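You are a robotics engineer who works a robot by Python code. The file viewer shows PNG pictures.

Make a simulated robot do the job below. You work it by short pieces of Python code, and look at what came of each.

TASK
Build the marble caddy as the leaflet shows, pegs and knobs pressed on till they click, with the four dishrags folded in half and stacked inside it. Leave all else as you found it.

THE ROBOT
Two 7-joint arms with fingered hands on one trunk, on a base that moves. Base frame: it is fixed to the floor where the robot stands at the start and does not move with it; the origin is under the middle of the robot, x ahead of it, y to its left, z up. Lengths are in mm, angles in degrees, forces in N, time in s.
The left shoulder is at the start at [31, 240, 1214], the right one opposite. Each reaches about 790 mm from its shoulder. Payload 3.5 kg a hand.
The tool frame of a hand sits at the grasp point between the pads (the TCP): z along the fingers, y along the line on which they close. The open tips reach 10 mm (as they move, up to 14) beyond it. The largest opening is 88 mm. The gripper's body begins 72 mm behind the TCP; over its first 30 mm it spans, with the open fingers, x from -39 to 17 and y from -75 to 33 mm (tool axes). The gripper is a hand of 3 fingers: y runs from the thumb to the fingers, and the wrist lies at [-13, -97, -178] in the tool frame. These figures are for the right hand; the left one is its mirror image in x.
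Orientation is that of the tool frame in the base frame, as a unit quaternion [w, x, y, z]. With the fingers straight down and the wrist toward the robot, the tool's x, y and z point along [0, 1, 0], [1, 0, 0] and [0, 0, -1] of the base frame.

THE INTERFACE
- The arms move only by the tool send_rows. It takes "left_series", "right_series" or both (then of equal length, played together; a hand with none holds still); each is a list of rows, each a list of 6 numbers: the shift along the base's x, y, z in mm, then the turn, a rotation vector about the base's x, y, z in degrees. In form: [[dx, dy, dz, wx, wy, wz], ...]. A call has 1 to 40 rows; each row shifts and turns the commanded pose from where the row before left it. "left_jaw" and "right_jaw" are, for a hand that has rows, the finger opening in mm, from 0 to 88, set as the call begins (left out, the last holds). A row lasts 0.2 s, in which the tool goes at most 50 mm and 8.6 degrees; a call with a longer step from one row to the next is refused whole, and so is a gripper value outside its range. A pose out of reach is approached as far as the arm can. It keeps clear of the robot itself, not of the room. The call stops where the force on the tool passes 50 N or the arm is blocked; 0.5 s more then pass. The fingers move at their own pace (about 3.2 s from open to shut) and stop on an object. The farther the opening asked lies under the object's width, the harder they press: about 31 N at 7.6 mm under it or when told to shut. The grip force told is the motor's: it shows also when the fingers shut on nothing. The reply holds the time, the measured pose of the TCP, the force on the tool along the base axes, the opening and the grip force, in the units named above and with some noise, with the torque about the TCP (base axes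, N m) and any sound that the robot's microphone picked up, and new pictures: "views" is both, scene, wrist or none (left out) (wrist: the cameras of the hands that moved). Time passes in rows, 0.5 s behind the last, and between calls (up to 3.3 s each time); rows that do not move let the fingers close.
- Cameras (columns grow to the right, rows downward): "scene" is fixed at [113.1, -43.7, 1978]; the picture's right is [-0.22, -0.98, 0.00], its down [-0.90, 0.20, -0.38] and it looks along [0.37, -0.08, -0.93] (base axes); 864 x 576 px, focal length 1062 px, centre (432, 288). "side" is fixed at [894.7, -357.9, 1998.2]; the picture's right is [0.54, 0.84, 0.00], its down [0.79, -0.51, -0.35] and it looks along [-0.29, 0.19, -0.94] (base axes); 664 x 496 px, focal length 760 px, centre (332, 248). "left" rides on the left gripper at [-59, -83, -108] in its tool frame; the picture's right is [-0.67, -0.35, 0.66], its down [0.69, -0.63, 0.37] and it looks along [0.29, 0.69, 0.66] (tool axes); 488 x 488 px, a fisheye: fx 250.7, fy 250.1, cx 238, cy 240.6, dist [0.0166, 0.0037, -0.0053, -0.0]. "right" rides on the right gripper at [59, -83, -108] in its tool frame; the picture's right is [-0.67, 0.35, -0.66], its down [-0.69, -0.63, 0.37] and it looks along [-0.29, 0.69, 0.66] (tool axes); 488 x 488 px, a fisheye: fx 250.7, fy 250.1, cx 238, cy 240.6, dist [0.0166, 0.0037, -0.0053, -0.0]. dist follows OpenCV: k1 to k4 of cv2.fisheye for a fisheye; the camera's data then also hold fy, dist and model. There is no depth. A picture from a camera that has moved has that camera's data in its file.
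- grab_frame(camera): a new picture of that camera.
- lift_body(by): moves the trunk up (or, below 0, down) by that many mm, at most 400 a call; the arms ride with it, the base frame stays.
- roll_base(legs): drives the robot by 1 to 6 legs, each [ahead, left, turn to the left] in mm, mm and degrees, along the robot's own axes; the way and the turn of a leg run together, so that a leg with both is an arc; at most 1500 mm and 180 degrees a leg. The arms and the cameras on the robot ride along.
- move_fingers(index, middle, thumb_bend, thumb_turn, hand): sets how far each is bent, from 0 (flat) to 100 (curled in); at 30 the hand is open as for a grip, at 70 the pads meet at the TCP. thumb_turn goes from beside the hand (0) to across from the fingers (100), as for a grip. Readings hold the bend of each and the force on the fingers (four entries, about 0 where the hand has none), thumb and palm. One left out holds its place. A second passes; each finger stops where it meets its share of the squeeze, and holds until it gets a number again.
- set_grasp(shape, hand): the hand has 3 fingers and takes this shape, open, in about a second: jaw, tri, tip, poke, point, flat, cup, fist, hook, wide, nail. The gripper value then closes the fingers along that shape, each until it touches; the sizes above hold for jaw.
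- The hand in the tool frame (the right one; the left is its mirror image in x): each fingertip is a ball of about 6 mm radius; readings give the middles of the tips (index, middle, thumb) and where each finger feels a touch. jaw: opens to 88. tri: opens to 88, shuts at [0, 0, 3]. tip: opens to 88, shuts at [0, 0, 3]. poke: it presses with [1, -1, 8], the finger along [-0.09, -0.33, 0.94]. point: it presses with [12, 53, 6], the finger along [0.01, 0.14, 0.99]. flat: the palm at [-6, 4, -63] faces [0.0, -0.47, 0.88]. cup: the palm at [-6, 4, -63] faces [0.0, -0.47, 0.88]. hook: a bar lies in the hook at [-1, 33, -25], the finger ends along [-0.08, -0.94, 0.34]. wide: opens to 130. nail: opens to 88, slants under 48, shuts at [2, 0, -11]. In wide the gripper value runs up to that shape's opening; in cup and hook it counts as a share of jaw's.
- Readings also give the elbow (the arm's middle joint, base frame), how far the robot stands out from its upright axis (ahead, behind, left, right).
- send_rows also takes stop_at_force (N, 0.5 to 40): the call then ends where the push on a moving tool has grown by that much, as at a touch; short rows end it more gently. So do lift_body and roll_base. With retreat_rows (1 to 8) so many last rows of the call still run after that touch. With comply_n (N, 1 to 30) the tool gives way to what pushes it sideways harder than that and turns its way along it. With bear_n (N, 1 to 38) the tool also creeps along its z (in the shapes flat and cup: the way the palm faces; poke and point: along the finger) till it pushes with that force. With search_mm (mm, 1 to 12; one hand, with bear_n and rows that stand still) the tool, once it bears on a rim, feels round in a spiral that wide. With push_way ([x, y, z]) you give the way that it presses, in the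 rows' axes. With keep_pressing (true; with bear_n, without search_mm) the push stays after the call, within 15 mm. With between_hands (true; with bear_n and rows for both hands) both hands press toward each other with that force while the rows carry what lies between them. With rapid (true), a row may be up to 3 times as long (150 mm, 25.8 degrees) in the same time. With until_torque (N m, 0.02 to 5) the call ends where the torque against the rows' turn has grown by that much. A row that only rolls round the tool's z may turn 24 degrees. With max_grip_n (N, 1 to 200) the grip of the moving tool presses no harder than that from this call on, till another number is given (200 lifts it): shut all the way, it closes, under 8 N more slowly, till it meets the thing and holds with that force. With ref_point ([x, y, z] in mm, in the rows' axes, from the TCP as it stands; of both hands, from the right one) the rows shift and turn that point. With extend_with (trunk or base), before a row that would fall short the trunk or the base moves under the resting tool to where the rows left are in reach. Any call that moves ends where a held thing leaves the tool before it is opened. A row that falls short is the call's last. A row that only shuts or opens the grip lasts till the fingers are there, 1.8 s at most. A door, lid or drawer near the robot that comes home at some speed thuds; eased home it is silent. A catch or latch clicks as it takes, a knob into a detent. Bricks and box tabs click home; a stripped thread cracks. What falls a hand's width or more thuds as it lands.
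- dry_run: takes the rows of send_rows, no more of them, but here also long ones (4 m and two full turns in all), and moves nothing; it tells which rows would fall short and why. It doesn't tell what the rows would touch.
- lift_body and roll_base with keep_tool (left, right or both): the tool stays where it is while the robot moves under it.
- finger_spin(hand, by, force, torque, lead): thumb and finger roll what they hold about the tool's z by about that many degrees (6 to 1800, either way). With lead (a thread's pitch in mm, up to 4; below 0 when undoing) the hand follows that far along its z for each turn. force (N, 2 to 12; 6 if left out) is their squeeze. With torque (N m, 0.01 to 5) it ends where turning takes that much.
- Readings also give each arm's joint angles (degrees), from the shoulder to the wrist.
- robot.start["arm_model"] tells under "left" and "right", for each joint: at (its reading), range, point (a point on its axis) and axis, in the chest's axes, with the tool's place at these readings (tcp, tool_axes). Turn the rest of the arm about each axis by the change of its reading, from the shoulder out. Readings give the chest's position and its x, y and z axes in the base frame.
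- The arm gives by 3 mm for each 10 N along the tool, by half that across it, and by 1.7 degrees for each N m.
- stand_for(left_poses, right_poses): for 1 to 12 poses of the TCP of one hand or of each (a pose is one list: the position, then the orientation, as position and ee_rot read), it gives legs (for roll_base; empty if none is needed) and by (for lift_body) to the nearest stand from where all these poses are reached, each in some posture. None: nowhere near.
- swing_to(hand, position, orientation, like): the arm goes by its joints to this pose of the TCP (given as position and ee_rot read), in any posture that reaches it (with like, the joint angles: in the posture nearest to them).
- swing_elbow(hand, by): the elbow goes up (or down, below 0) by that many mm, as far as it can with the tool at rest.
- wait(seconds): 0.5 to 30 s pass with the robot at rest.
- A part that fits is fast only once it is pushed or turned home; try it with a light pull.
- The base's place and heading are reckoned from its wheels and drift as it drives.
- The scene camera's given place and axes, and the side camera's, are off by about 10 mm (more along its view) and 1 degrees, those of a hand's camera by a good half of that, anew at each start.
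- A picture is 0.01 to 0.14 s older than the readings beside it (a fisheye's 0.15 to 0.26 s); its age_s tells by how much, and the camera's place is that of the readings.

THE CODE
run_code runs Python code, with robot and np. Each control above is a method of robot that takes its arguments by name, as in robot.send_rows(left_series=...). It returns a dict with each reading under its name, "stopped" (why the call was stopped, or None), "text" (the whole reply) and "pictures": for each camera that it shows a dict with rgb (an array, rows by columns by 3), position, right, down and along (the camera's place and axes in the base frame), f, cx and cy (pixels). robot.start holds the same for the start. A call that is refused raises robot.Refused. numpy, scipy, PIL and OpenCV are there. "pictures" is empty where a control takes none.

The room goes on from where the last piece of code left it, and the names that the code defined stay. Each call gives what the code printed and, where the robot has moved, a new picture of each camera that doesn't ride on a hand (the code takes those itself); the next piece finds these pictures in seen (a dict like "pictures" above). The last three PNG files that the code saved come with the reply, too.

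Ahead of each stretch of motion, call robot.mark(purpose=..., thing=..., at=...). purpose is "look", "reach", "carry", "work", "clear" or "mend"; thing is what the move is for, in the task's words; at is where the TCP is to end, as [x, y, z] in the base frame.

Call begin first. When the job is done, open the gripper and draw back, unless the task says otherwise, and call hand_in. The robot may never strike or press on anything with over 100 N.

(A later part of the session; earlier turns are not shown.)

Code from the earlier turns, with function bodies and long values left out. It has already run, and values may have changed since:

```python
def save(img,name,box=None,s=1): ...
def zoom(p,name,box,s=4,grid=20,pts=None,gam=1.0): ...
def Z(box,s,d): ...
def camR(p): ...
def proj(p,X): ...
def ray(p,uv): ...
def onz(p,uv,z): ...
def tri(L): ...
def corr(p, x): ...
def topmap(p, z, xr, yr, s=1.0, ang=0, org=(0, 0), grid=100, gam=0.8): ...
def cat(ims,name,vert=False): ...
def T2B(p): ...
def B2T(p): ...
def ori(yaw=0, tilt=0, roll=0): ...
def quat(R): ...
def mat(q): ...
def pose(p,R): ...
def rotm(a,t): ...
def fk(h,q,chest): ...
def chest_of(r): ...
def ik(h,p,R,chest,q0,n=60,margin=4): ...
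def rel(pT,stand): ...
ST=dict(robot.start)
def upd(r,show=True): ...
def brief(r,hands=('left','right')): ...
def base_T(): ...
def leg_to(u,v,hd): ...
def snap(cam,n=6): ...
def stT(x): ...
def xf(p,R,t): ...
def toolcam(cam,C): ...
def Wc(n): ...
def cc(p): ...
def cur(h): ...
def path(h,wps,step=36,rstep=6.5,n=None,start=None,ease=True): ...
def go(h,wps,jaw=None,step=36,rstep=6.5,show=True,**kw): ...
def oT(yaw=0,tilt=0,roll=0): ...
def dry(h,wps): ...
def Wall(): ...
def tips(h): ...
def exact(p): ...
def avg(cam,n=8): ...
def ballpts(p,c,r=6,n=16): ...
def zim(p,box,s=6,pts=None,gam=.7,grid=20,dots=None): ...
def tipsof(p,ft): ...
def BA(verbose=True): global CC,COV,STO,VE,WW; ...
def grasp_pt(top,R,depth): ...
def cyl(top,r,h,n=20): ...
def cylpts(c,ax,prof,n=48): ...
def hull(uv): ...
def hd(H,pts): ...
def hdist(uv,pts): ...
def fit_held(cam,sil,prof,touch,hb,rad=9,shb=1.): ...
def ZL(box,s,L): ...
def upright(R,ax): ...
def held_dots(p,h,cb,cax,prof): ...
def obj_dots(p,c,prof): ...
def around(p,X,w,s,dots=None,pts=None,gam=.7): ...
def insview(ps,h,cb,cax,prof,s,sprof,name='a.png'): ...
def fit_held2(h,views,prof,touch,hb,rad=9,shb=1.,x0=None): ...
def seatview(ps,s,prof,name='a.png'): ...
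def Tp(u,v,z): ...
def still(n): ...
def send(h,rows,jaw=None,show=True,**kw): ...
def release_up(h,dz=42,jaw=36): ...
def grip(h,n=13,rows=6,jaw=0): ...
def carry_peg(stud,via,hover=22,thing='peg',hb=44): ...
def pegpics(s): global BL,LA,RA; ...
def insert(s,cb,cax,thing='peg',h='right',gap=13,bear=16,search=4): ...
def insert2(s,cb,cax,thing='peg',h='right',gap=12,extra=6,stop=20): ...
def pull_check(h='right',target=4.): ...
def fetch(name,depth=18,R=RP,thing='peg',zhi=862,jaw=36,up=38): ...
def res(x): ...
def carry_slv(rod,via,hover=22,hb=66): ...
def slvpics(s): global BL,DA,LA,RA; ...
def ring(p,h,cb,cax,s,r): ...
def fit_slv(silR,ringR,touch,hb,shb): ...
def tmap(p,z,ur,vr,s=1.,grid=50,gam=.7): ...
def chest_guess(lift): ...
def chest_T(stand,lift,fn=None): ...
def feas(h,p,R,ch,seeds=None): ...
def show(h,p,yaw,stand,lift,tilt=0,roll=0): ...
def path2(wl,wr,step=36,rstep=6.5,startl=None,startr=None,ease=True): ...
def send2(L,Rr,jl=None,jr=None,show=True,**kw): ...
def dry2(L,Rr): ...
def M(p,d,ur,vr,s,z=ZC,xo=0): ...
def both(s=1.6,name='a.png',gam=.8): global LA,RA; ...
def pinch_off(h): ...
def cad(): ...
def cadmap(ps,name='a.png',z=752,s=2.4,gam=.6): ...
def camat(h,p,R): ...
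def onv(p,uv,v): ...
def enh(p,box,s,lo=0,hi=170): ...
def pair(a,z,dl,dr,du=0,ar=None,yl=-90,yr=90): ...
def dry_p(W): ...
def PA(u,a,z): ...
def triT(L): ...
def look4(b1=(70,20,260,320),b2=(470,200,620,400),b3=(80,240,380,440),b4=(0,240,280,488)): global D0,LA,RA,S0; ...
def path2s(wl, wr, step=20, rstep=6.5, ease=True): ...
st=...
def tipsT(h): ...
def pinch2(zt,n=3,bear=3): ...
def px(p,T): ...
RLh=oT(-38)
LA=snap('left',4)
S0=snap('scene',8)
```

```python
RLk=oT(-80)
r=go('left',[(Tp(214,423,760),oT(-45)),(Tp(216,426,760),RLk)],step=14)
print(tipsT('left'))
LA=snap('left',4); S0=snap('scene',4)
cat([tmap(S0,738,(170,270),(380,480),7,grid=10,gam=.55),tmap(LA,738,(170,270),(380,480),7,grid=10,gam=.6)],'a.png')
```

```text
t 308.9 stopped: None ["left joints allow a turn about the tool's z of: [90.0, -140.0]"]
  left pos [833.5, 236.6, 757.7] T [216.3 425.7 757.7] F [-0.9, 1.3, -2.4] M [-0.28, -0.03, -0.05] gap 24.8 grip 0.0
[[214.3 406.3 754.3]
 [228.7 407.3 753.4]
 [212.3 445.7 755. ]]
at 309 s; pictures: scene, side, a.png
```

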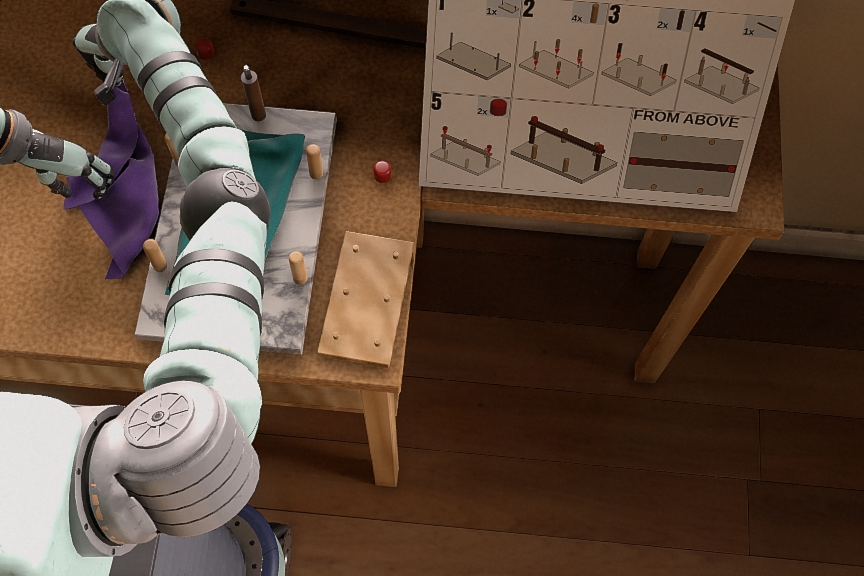

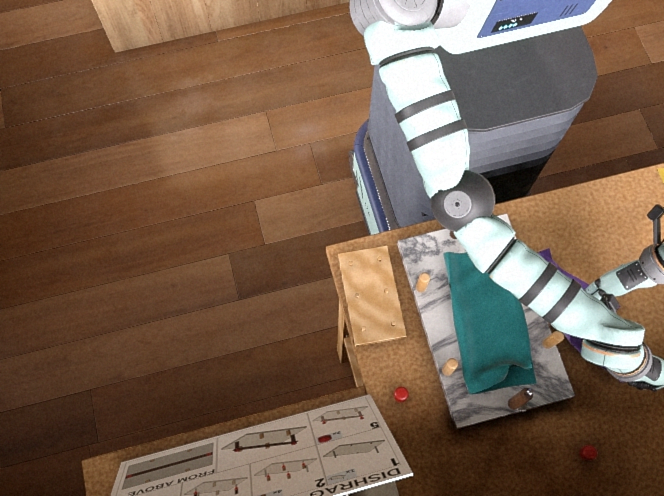

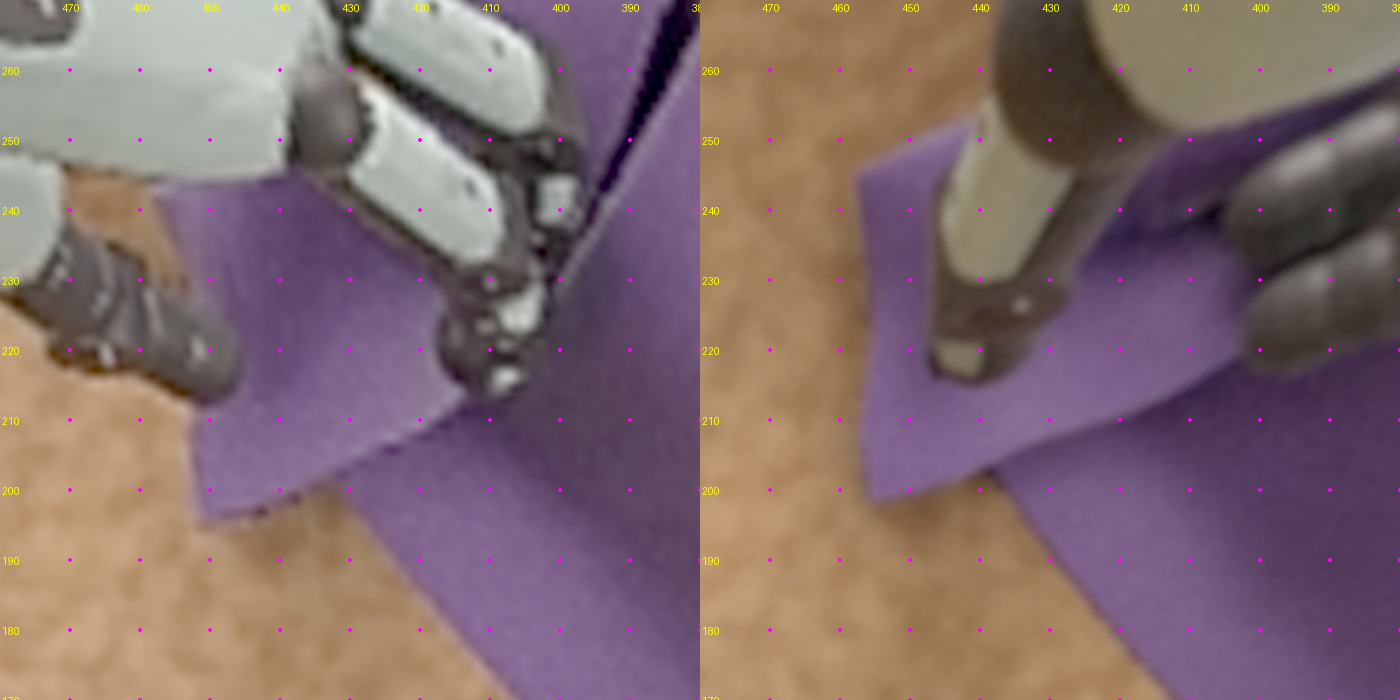

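```python
RLk=oT(-70,5)
r=go('left',[(Tp(218,428,751),RLk)],step=8)
r=send('left',[[0,0,-5,0,0,0]]+still(4),bear_n=3.5)
print(tipsT('left'))
LA=snap('left',4); im1=tmap(LA,735,(170,270),(380,480),7,grid=10,gam=.6)
r=send('left',still(6),0,bear_n=3.5,max_grip_n=15)
print(ST['left_fingertips'])
LA=snap('left',4); cat([im1,tmap(LA,735,(170,270),(380,480),7,grid=10,gam=.6)],'a.png')
```

```text
t 309.8 stopped: None ["left joints allow a turn about the tool's z of: [110.0, -120.0]"]
  left pos [835.8, 238.2, 751.5] T [217.9 428.  751.5] F [0.5, 0.6, -0.1] M [-0.07, 0.12, -0.08] gap 24.8 grip 0.1
t 311.3 stopped: None ["left joints allow a turn about the tool's z of: [110.0, -120.0]"]
  left pos [836.3, 237.8, 743.7] T [218.5 427.8 743.7] F [-0.1, 2.0, 1.9] M [-0.22, -0.12, 0.0] gap 28.2 grip 6.3
[[220.  408.1 741.7]
 [233.2 412.6 742.1]
 [210.8 447.5 740.1]]
t 313.4 stopped: None ["left joints allow a turn about the tool's z of: [110.0, -120.0]"]
  left pos [835.0, 236.9, 742.2] T [217.6 426.5 742.2] F [-1.8, 1.6, 3.8] M [-0.23, 0.09, 0.02] gap 3.7 grip 15.2
[[-3.8, 7.7, 2.8], [9.5, 4.7, 1.5], [0.3, -4.0, 1.2]]
at 314 s; pictures: scene, side, a.png
```

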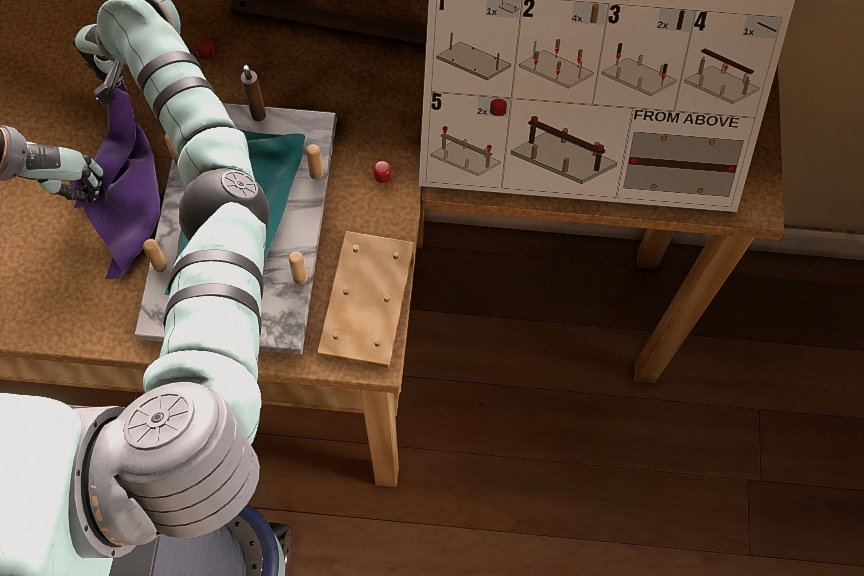

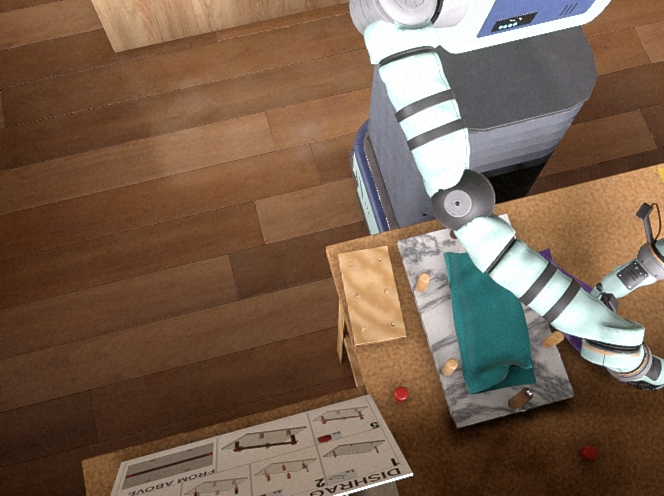

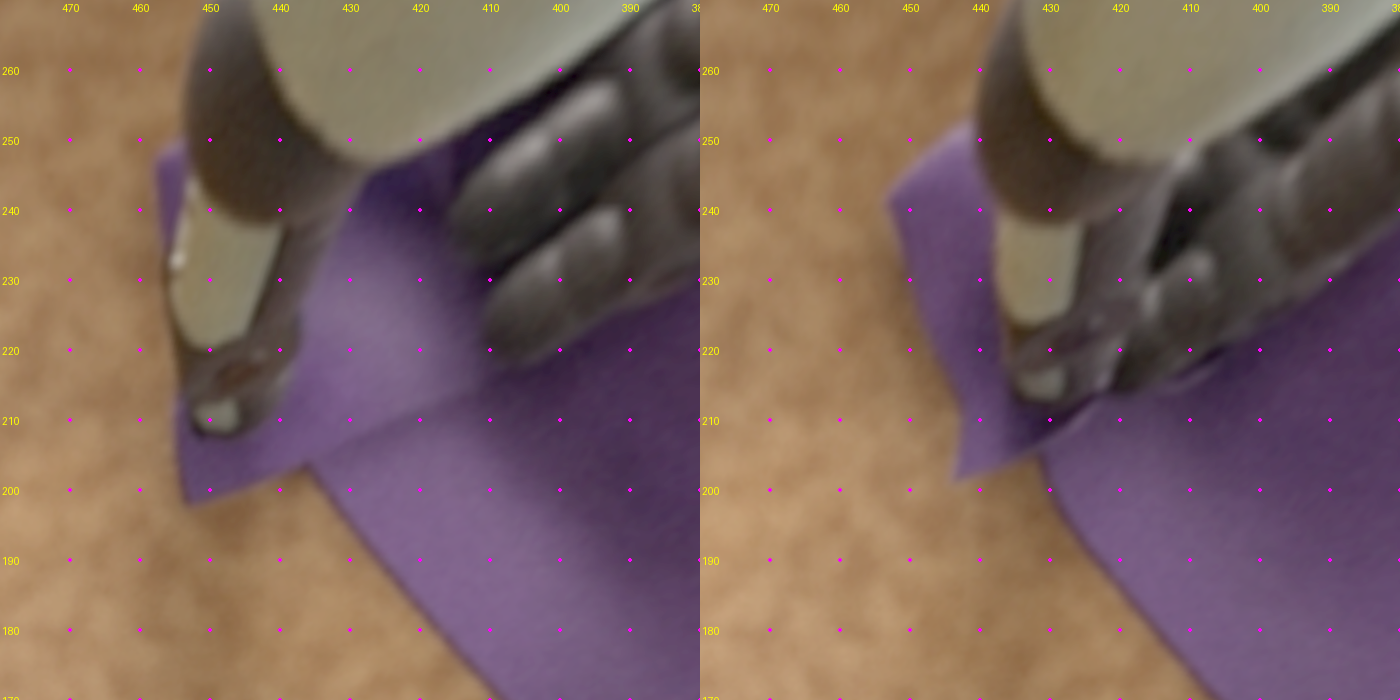

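```python
r=go('left',[(Tp(212,424,770),oT(-62,3)),(Tp(198,416,805),oT(-45))],step=16)
S0=snap('scene',3); both(1.5,'b.png')
cat([zim(S0,(30,60,190,300),3.4)],'a.png')
print(ST['left_fingertips'])
```

```text
t 314.8 stopped: stopped in row 4 (left hand): the held thing left the tool; the commanded pose is now the measured one ["left joints allow a turn about the tool's z of: [120.0, -120.0]", 'stopped in row 4 (left hand): the held thing left the tool; the commanded pose is now the measured one']
  left pos [828.6, 237.3, 771.6] T [211.4 424.9 771.6] F [0.2, 1.5, -1.0] M [-0.26, -0.03, -0.05] gap 0.0 grip 9.8
[[-8.8, 1.6, 2.6], [9.0, 2.4, 1.2], [-0.1, 2.9, -1.8]]
at 315 s; pictures: scene, side, b.png, a.png
```

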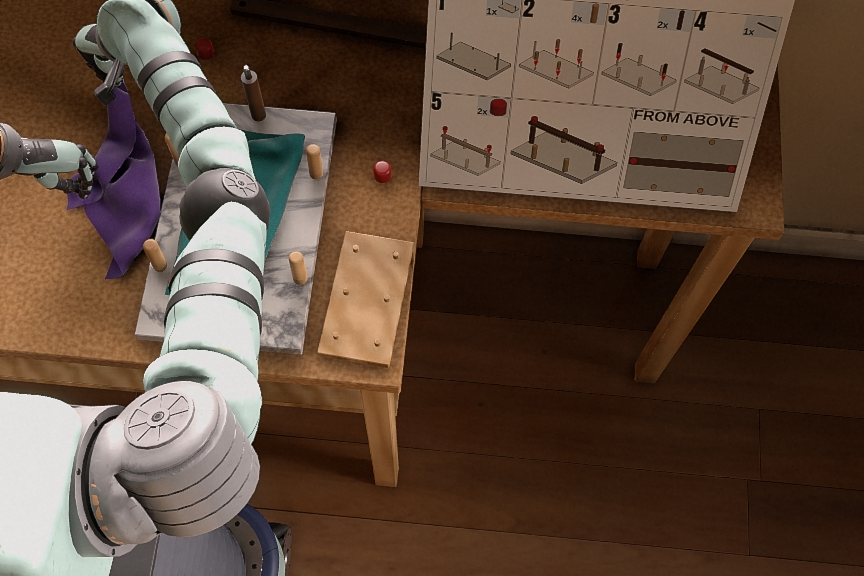

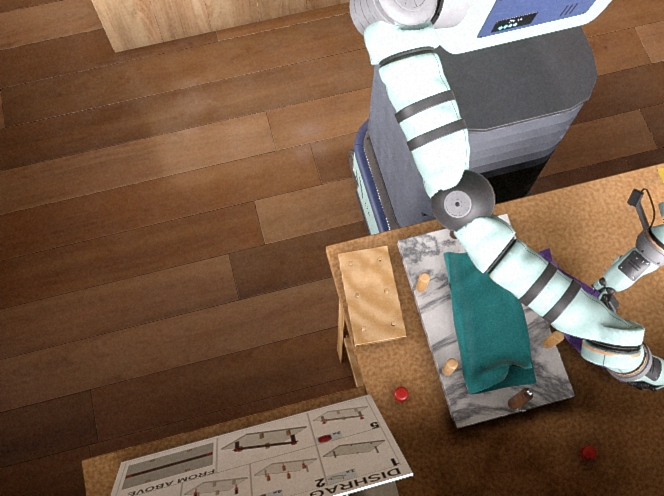

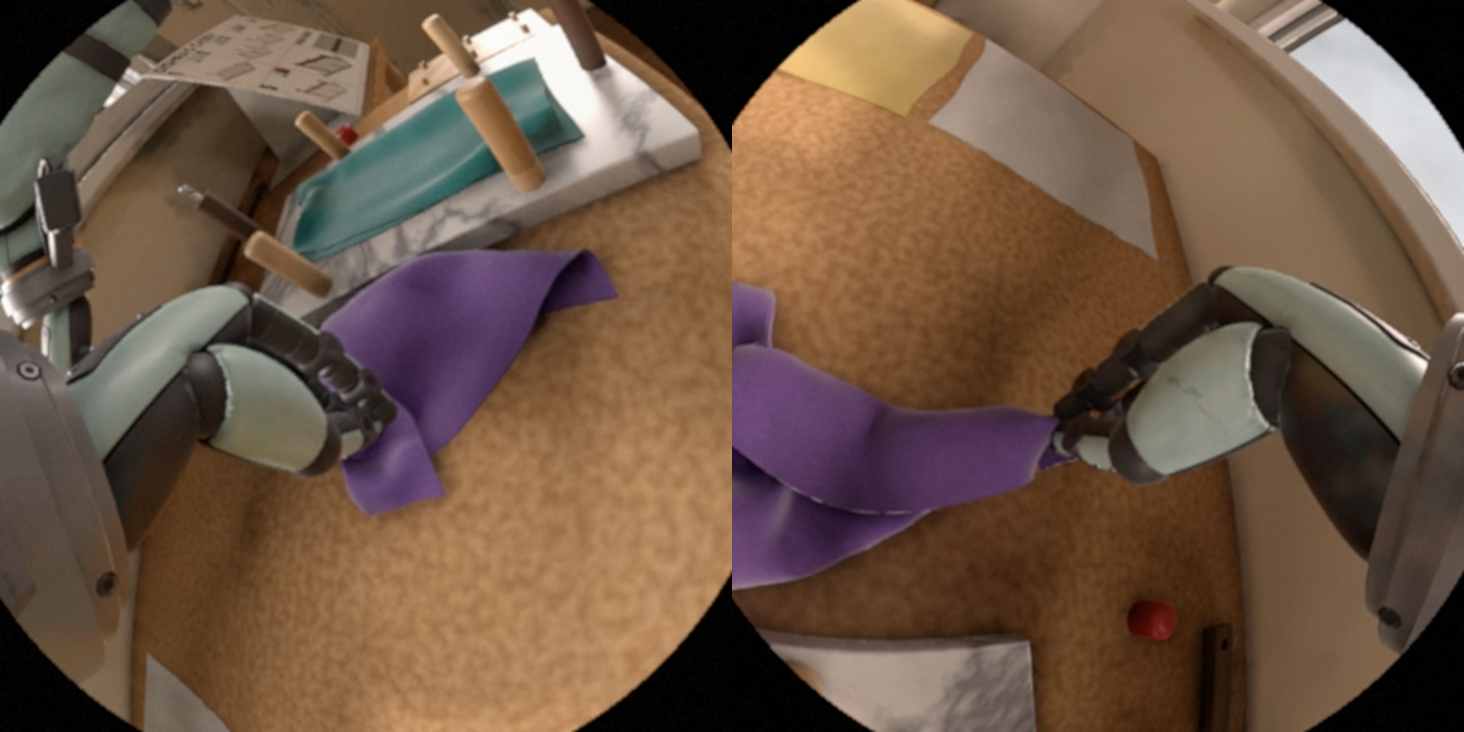

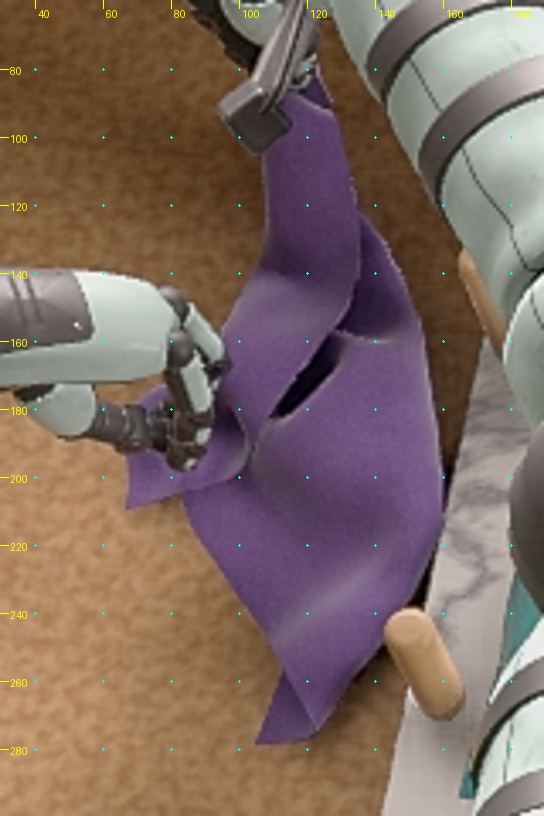

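```python
S0=snap('scene',10); LA=snap('left',8); RA=snap('right',8); D0=snap('side',6)
cat([zim(S0,(55,130,150,230),8,grid=10,gam=.55),zim(LA,(205,215,325,355),5.7,grid=10,gam=.55)],'a.png')
cat([zim(RA,(0,170,240,400),3.5,grid=20,gam=.55),zim(D0,(530,230,640,360),6,grid=10)],'b.png')
```

```text
at 315 s; pictures: a.png, b.png
```

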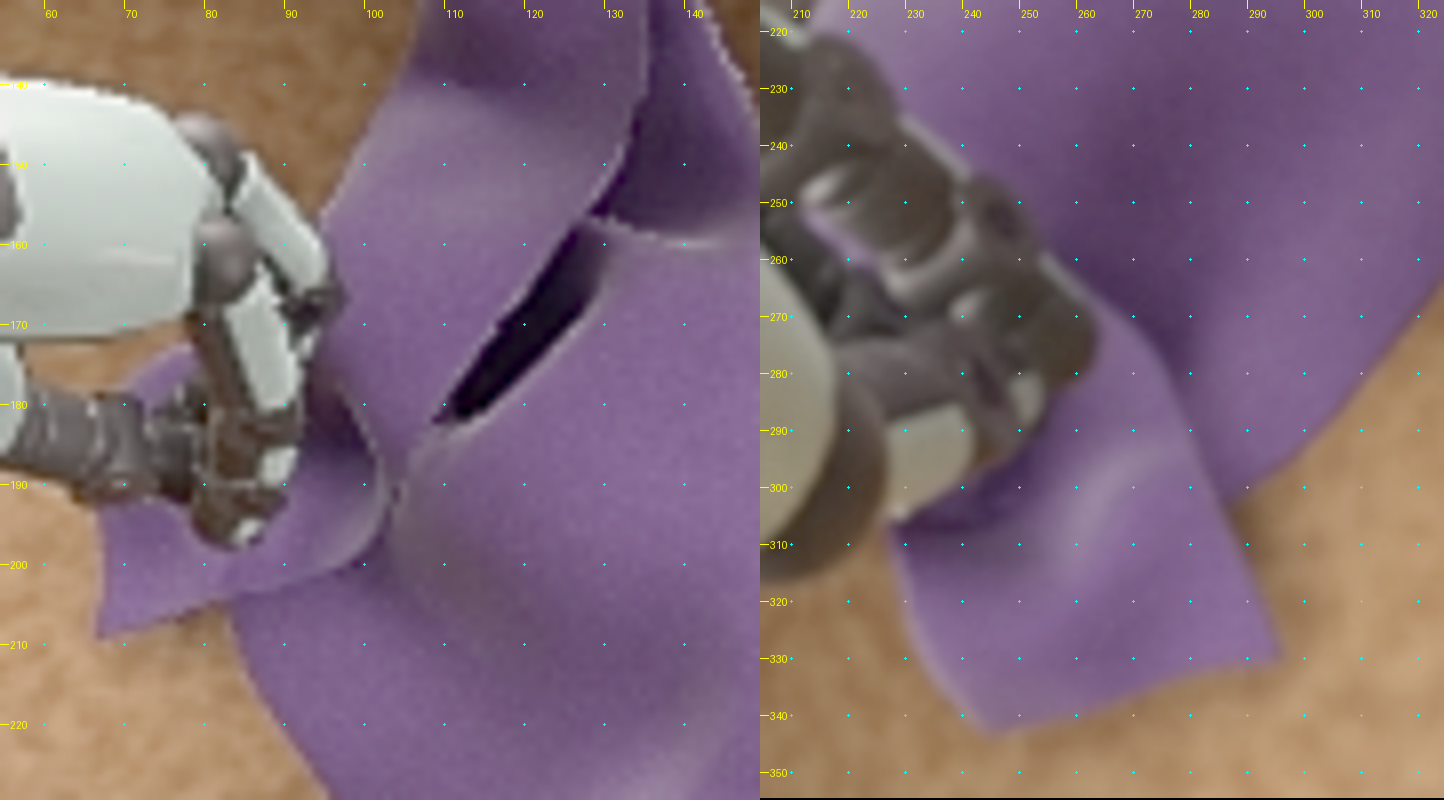

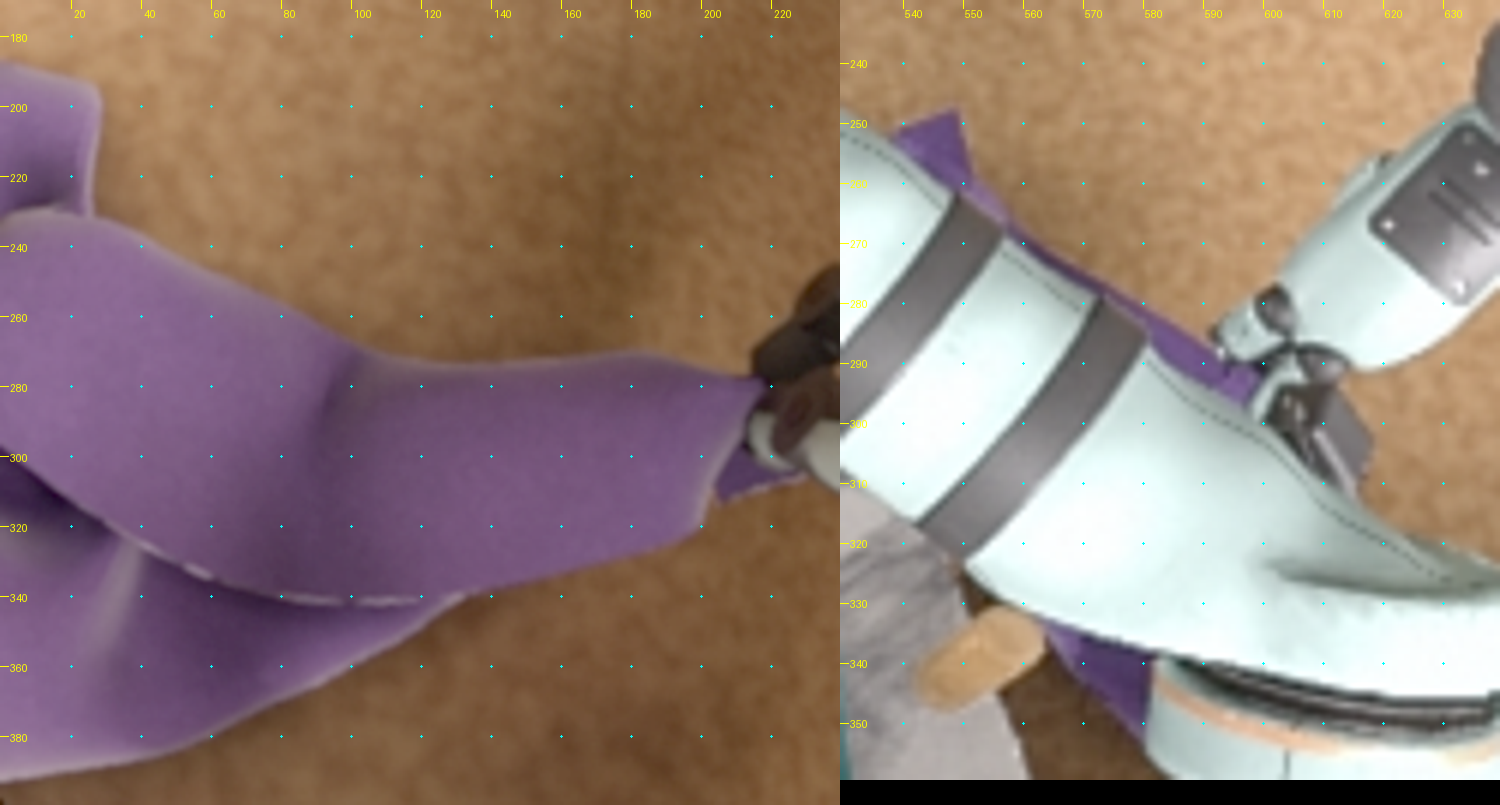

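```python
print('C2',triT([(S0,(66.5,209.3)),(LA,(296,330))]))
print('cross',[B2T(onz(cc(S0),(83.5,204),z)).round(1).tolist() for z in (732,740)],[B2T(onz(cc(LA),(286.5,302),z)).round(1).tolist() for z in (732,740)])
print('F1',triT([(S0,(70,177)),(LA,(245,343))]),triT([(RA,(28,197)),(LA,(245,343))]))
print('loop',triT([(S0,(101,197)),(LA,(274,274))]))
for z in (732,740,748): print(z,[B2T(onz(cc(LA),uv,z))[:2].round(1).tolist() for uv in [(296,330),(276,333),(260,340),(245,343)]],[B2T(onz(cc(S0),uv,z))[:2].round(1).tolist() for uv in [(66.5,209.3),(67,195),(70,177)]])
```

```text
C2 (array([198.2, 449.2, 732.8]), [[-0.1, -0.8], [1.5, -0.2]])
cross [[207.2, 428.8, 732.0], [203.3, 425.6, 740.0]] [[207.0, 428.8, 732.0], [202.1, 431.3, 740.0]]
F1 (array([245.6, 455.6, 729.5]), [[0.2, 0.4], [-0.8, 0.3]]) (array([245.1, 455.9, 729.8]), [[-0.7, 0.7], [-0.5, 0.7]])
loop (array([216.9, 406.7, 734.8]), [[0.1, 0.8], [-1.4, 0.3]])
732 [[199.8, 449.1], [215.4, 449.8], [228.9, 454.0], [242.8, 455.7]] [[197.5, 449.2], [218.2, 453.1], [245.0, 455.0]]
740 [[195.3, 450.5], [210.1, 451.2], [222.9, 455.1], [236.0, 456.7]] [[193.7, 445.9], [214.4, 449.8], [240.9, 451.6]]
748 [[190.9, 452.0], [204.8, 452.6], [216.8, 456.3], [229.1, 457.8]] [[190.0, 442.6], [210.5, 446.5], [236.9, 448.3]]
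at 315 s; pictures: none, as the robot has not moved
```

```python
RLx=oT(-163,-2)
c=np.array([210.4,440.0])+19.5*np.array([np.cos(np.radians(17)),np.sin(np.radians(17))]); print(c)
w=[(Tp(218,435,785),oT(-95)),(Tp(*c,775),oT(-150)),(Tp(*c,750),RLx)]
print(dry('left',w)); print(dry('left',w+[(Tp(c[0]+14,c[1]+4,741),RLx)]))
print(show('left',np.r_[c,741],-163,st,-100),show('left',np.r_[c+[14,4],741],-163,st,-100))
```

```text
[229.05 445.7 ]
every row is in reach
left fingertips at the last pose, as now bent (base frame): [[850.0, 260.0, 748.0], [850.0, 243.0, 749.0], [850.0, 252.0, 751.0]]
every row is in reach
left fingertips at the last pose, as now bent (base frame): [[865.0, 259.0, 739.0], [864.0, 242.0, 740.0], [864.0, 251.0, 742.0]]
l e=0 q=[67, 4, -33, 27, 116, -137, -83] elb=[68, 568, 989] l e=4 q=[75, 1, -34, 11, 112, -129, -97] elb=[75, 542, 1020]
at 315 s; pictures: scene, side
```

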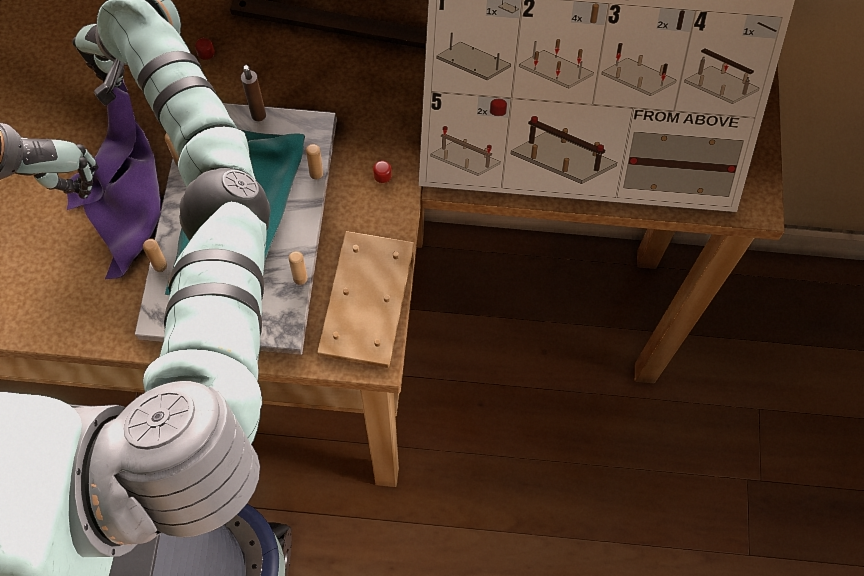

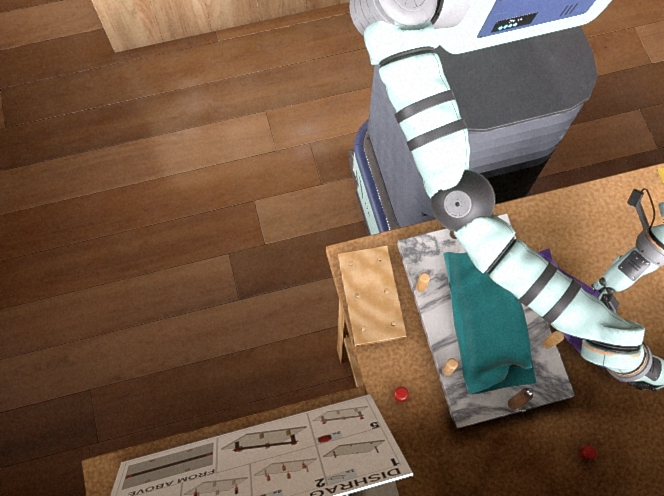

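```python
RLx=oT(-160,-2); dd=np.array([np.cos(np.radians(20)),np.sin(np.radians(20))])
c=np.array([209.5,439.5])+19*dd
w=[(Tp(218,435,785),oT(-95)),(Tp(*c,775),oT(-150)),(Tp(*c,748),RLx)]
r=go('left',w,jaw=26,step=24)
print(tipsT('left'))
LA=snap('left',4); S0=snap('scene',4)
cat([tmap(S0,732,(180,280),(390,490),7,grid=10,gam=.55),tmap(LA,732,(180,280),(390,490),7,grid=10,gam=.6)],'a.png')
```

```text
t 319.6 stopped: None ["left joints allow a turn about the tool's z of: [20.0, -220.0]"]
  left pos [851.0, 252.3, 747.6] T [227.9 446.1 747.6] F [0.8, 2.1, -1.2] M [-0.26, 0.19, 0.05] gap 27.9 grip 0.1
[[208.6 444.3 743.6]
 [213.6 431.3 743.6]
 [246.3 452.3 746.7]]
at 320 s; pictures: scene, side, a.png
```

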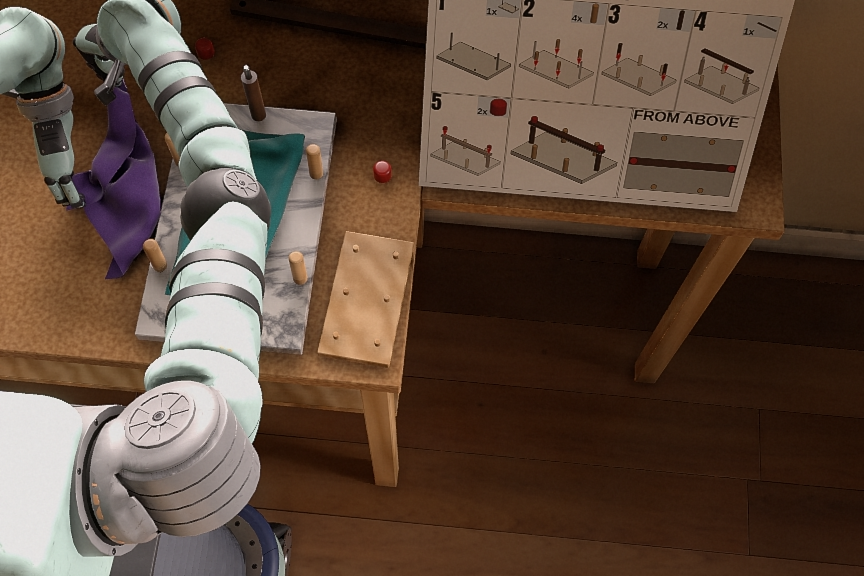

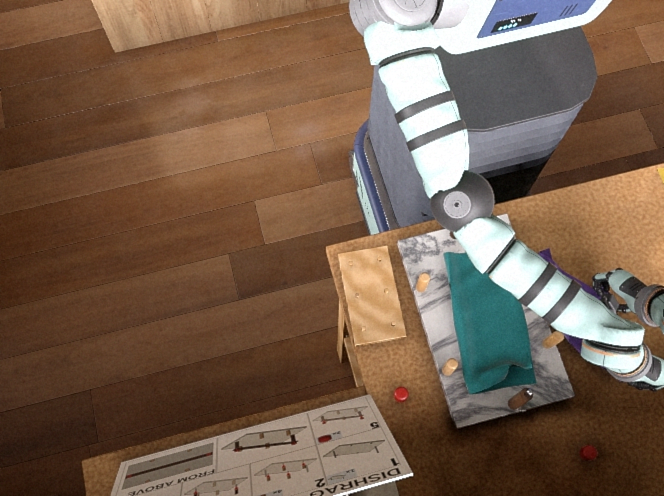

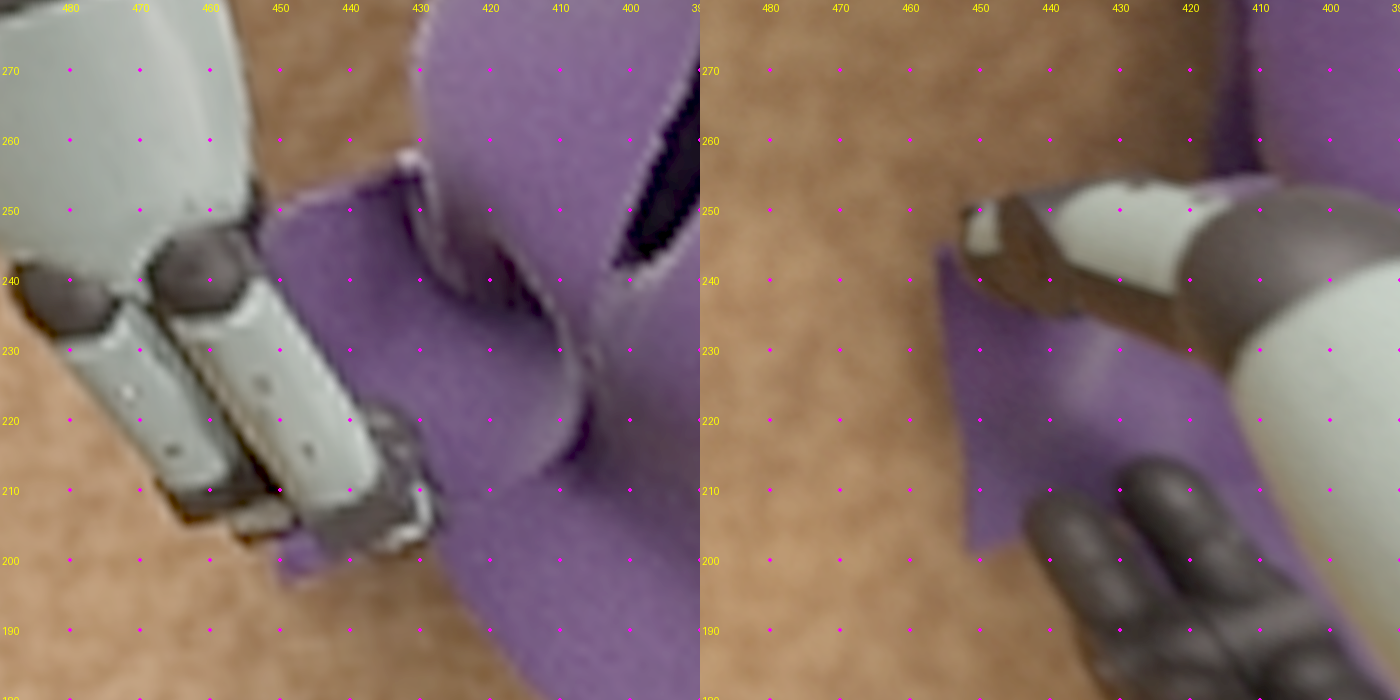

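```python
r=go('left',[(Tp(229.5,443,743.5),oT(-160,1))],step=8)
r=send('left',still(4),bear_n=5)
print(tipsT('left'))
LA=snap('left',3); im1=zim(LA,(170,210,330,380),4.5,grid=20,gam=.6)
d=Tp(*(dd*1.9),0)-Tp(0,0,0)
r=send('left',[[d[0],d[1],0,0,0,0]]*6+still(2),0,bear_n=5,max_grip_n=15)
print(ST['left_fingertips'],tipsT('left'))
LA=snap('left',3); cat([im1,zim(LA,(170,210,330,380),4.5,grid=20,gam=.6)],'a.png')
```

```text
t 320.9 stopped: None ["left joints allow a turn about the tool's z of: [10.0, -230.0]"]
  left pos [851.2, 248.6, 743.7] T [229.3 442.7 743.7] F [0.5, 1.1, -0.4] M [-0.08, 0.2, 0.01] gap 27.9 grip 0.1
t 322.2 stopped: None ["left joints allow a turn about the tool's z of: [10.0, -230.0]"]
  left pos [850.3, 248.9, 741.3] T [228.3 442.7 741.3] F [-2.2, 1.5, 4.9] M [-0.25, 0.16, 0.06] gap 22.8 grip 2.3
[[213.5 441.8 740.4]
 [215.2 427.9 739.8]
 [238.9 447.5 740.9]]
t 323.6 stopped: None ['left hand out of reach, approached as far as the arm can: row 5 (row 5: the arm is stretched; short by 1.0 mm and 0.0 degrees)', "left joints allow a turn about the tool's z of: [0.0, 0.0]"]
  left pos [858.9, 249.2, 740.4] T [236.4 445.7 740.4] F [-3.8, 0.6, 7.0] M [-0.26, 0.36, 0.16] gap 10.2 grip 14.3
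[[-5.2, 7.8, 1.0], [9.0, 8.0, 0.4], [-1.1, -1.6, -1.0]] [[227.3 447.9 739.5]
 [231.9 434.5 740.2]
 [237.6 447.3 741.4]]
at 324 s; pictures: scene, side, a.png
```

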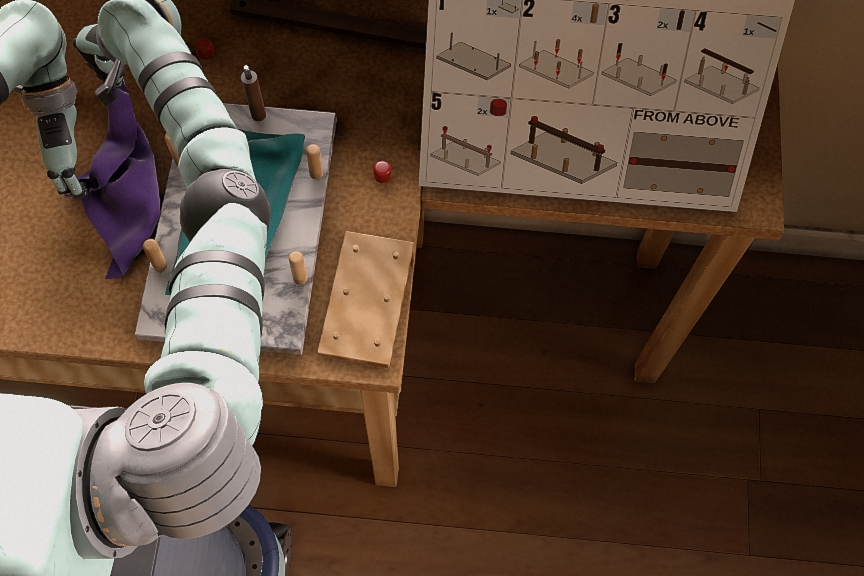

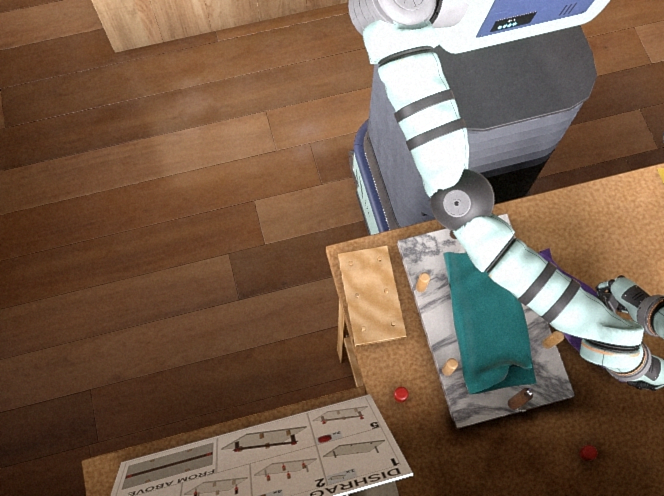

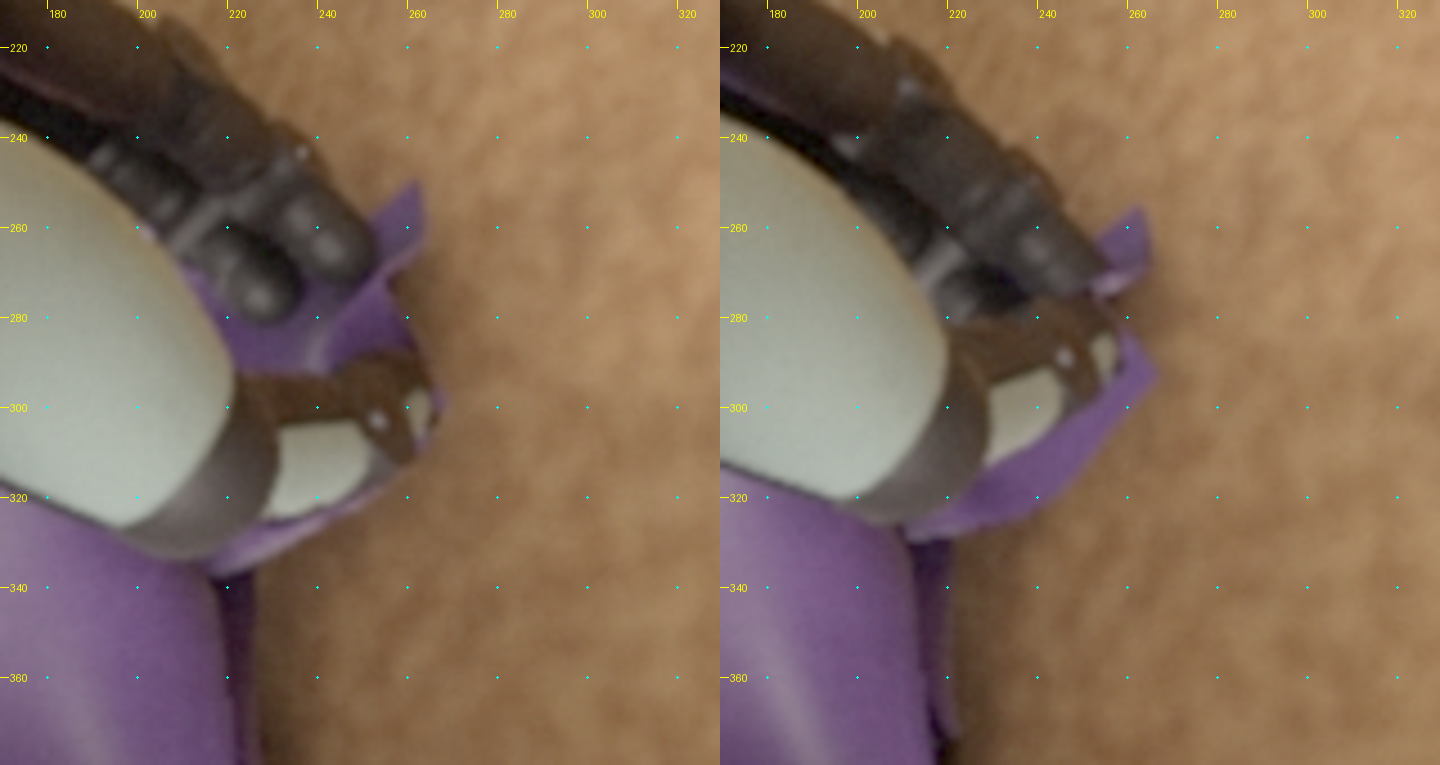

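```python
r=send('left',[[-1,0,1.2,0,0,0]]*2+still(3),0,max_grip_n=15)
print(ST['left_fingertips'])
r=go('left',[(Tp(226,441,765),oT(-155)),(Tp(200,428,800),oT(-130))],step=16)
S0=snap('scene',3); both(1.5,'b.png')
cat([zim(S0,(30,60,190,300),3.4)],'a.png')
print(ST['left_fingertips'])
```

```text
t 324.8 stopped: None ["left joints allow a turn about the tool's z of: [0.0, -240.0]"]
  left pos [858.9, 248.7, 741.4] T [236.6 445.2 741.4] F [-2.0, 2.8, 1.3] M [-0.28, 0.25, 0.17] gap 4.8 grip 14.6
[[-3.8, 6.9, 2.3], [9.3, 5.4, 2.2], [-1.8, -1.4, 0.0]]
t 327.6 stopped: None ["left joints allow a turn about the tool's z of: [50.0, -180.0]"]
  left pos [817.8, 244.8, 798.8] T [198.8 428.6 798.8] F [1.8, 1.9, -2.9] M [-0.19, 0.42, 0.03] gap 4.4 grip 14.9
[[-4.8, 6.6, 2.2], [9.3, 5.4, 2.2], [-1.8, -1.4, 0.0]]
at 328 s; pictures: scene, side, b.png, a.png
```

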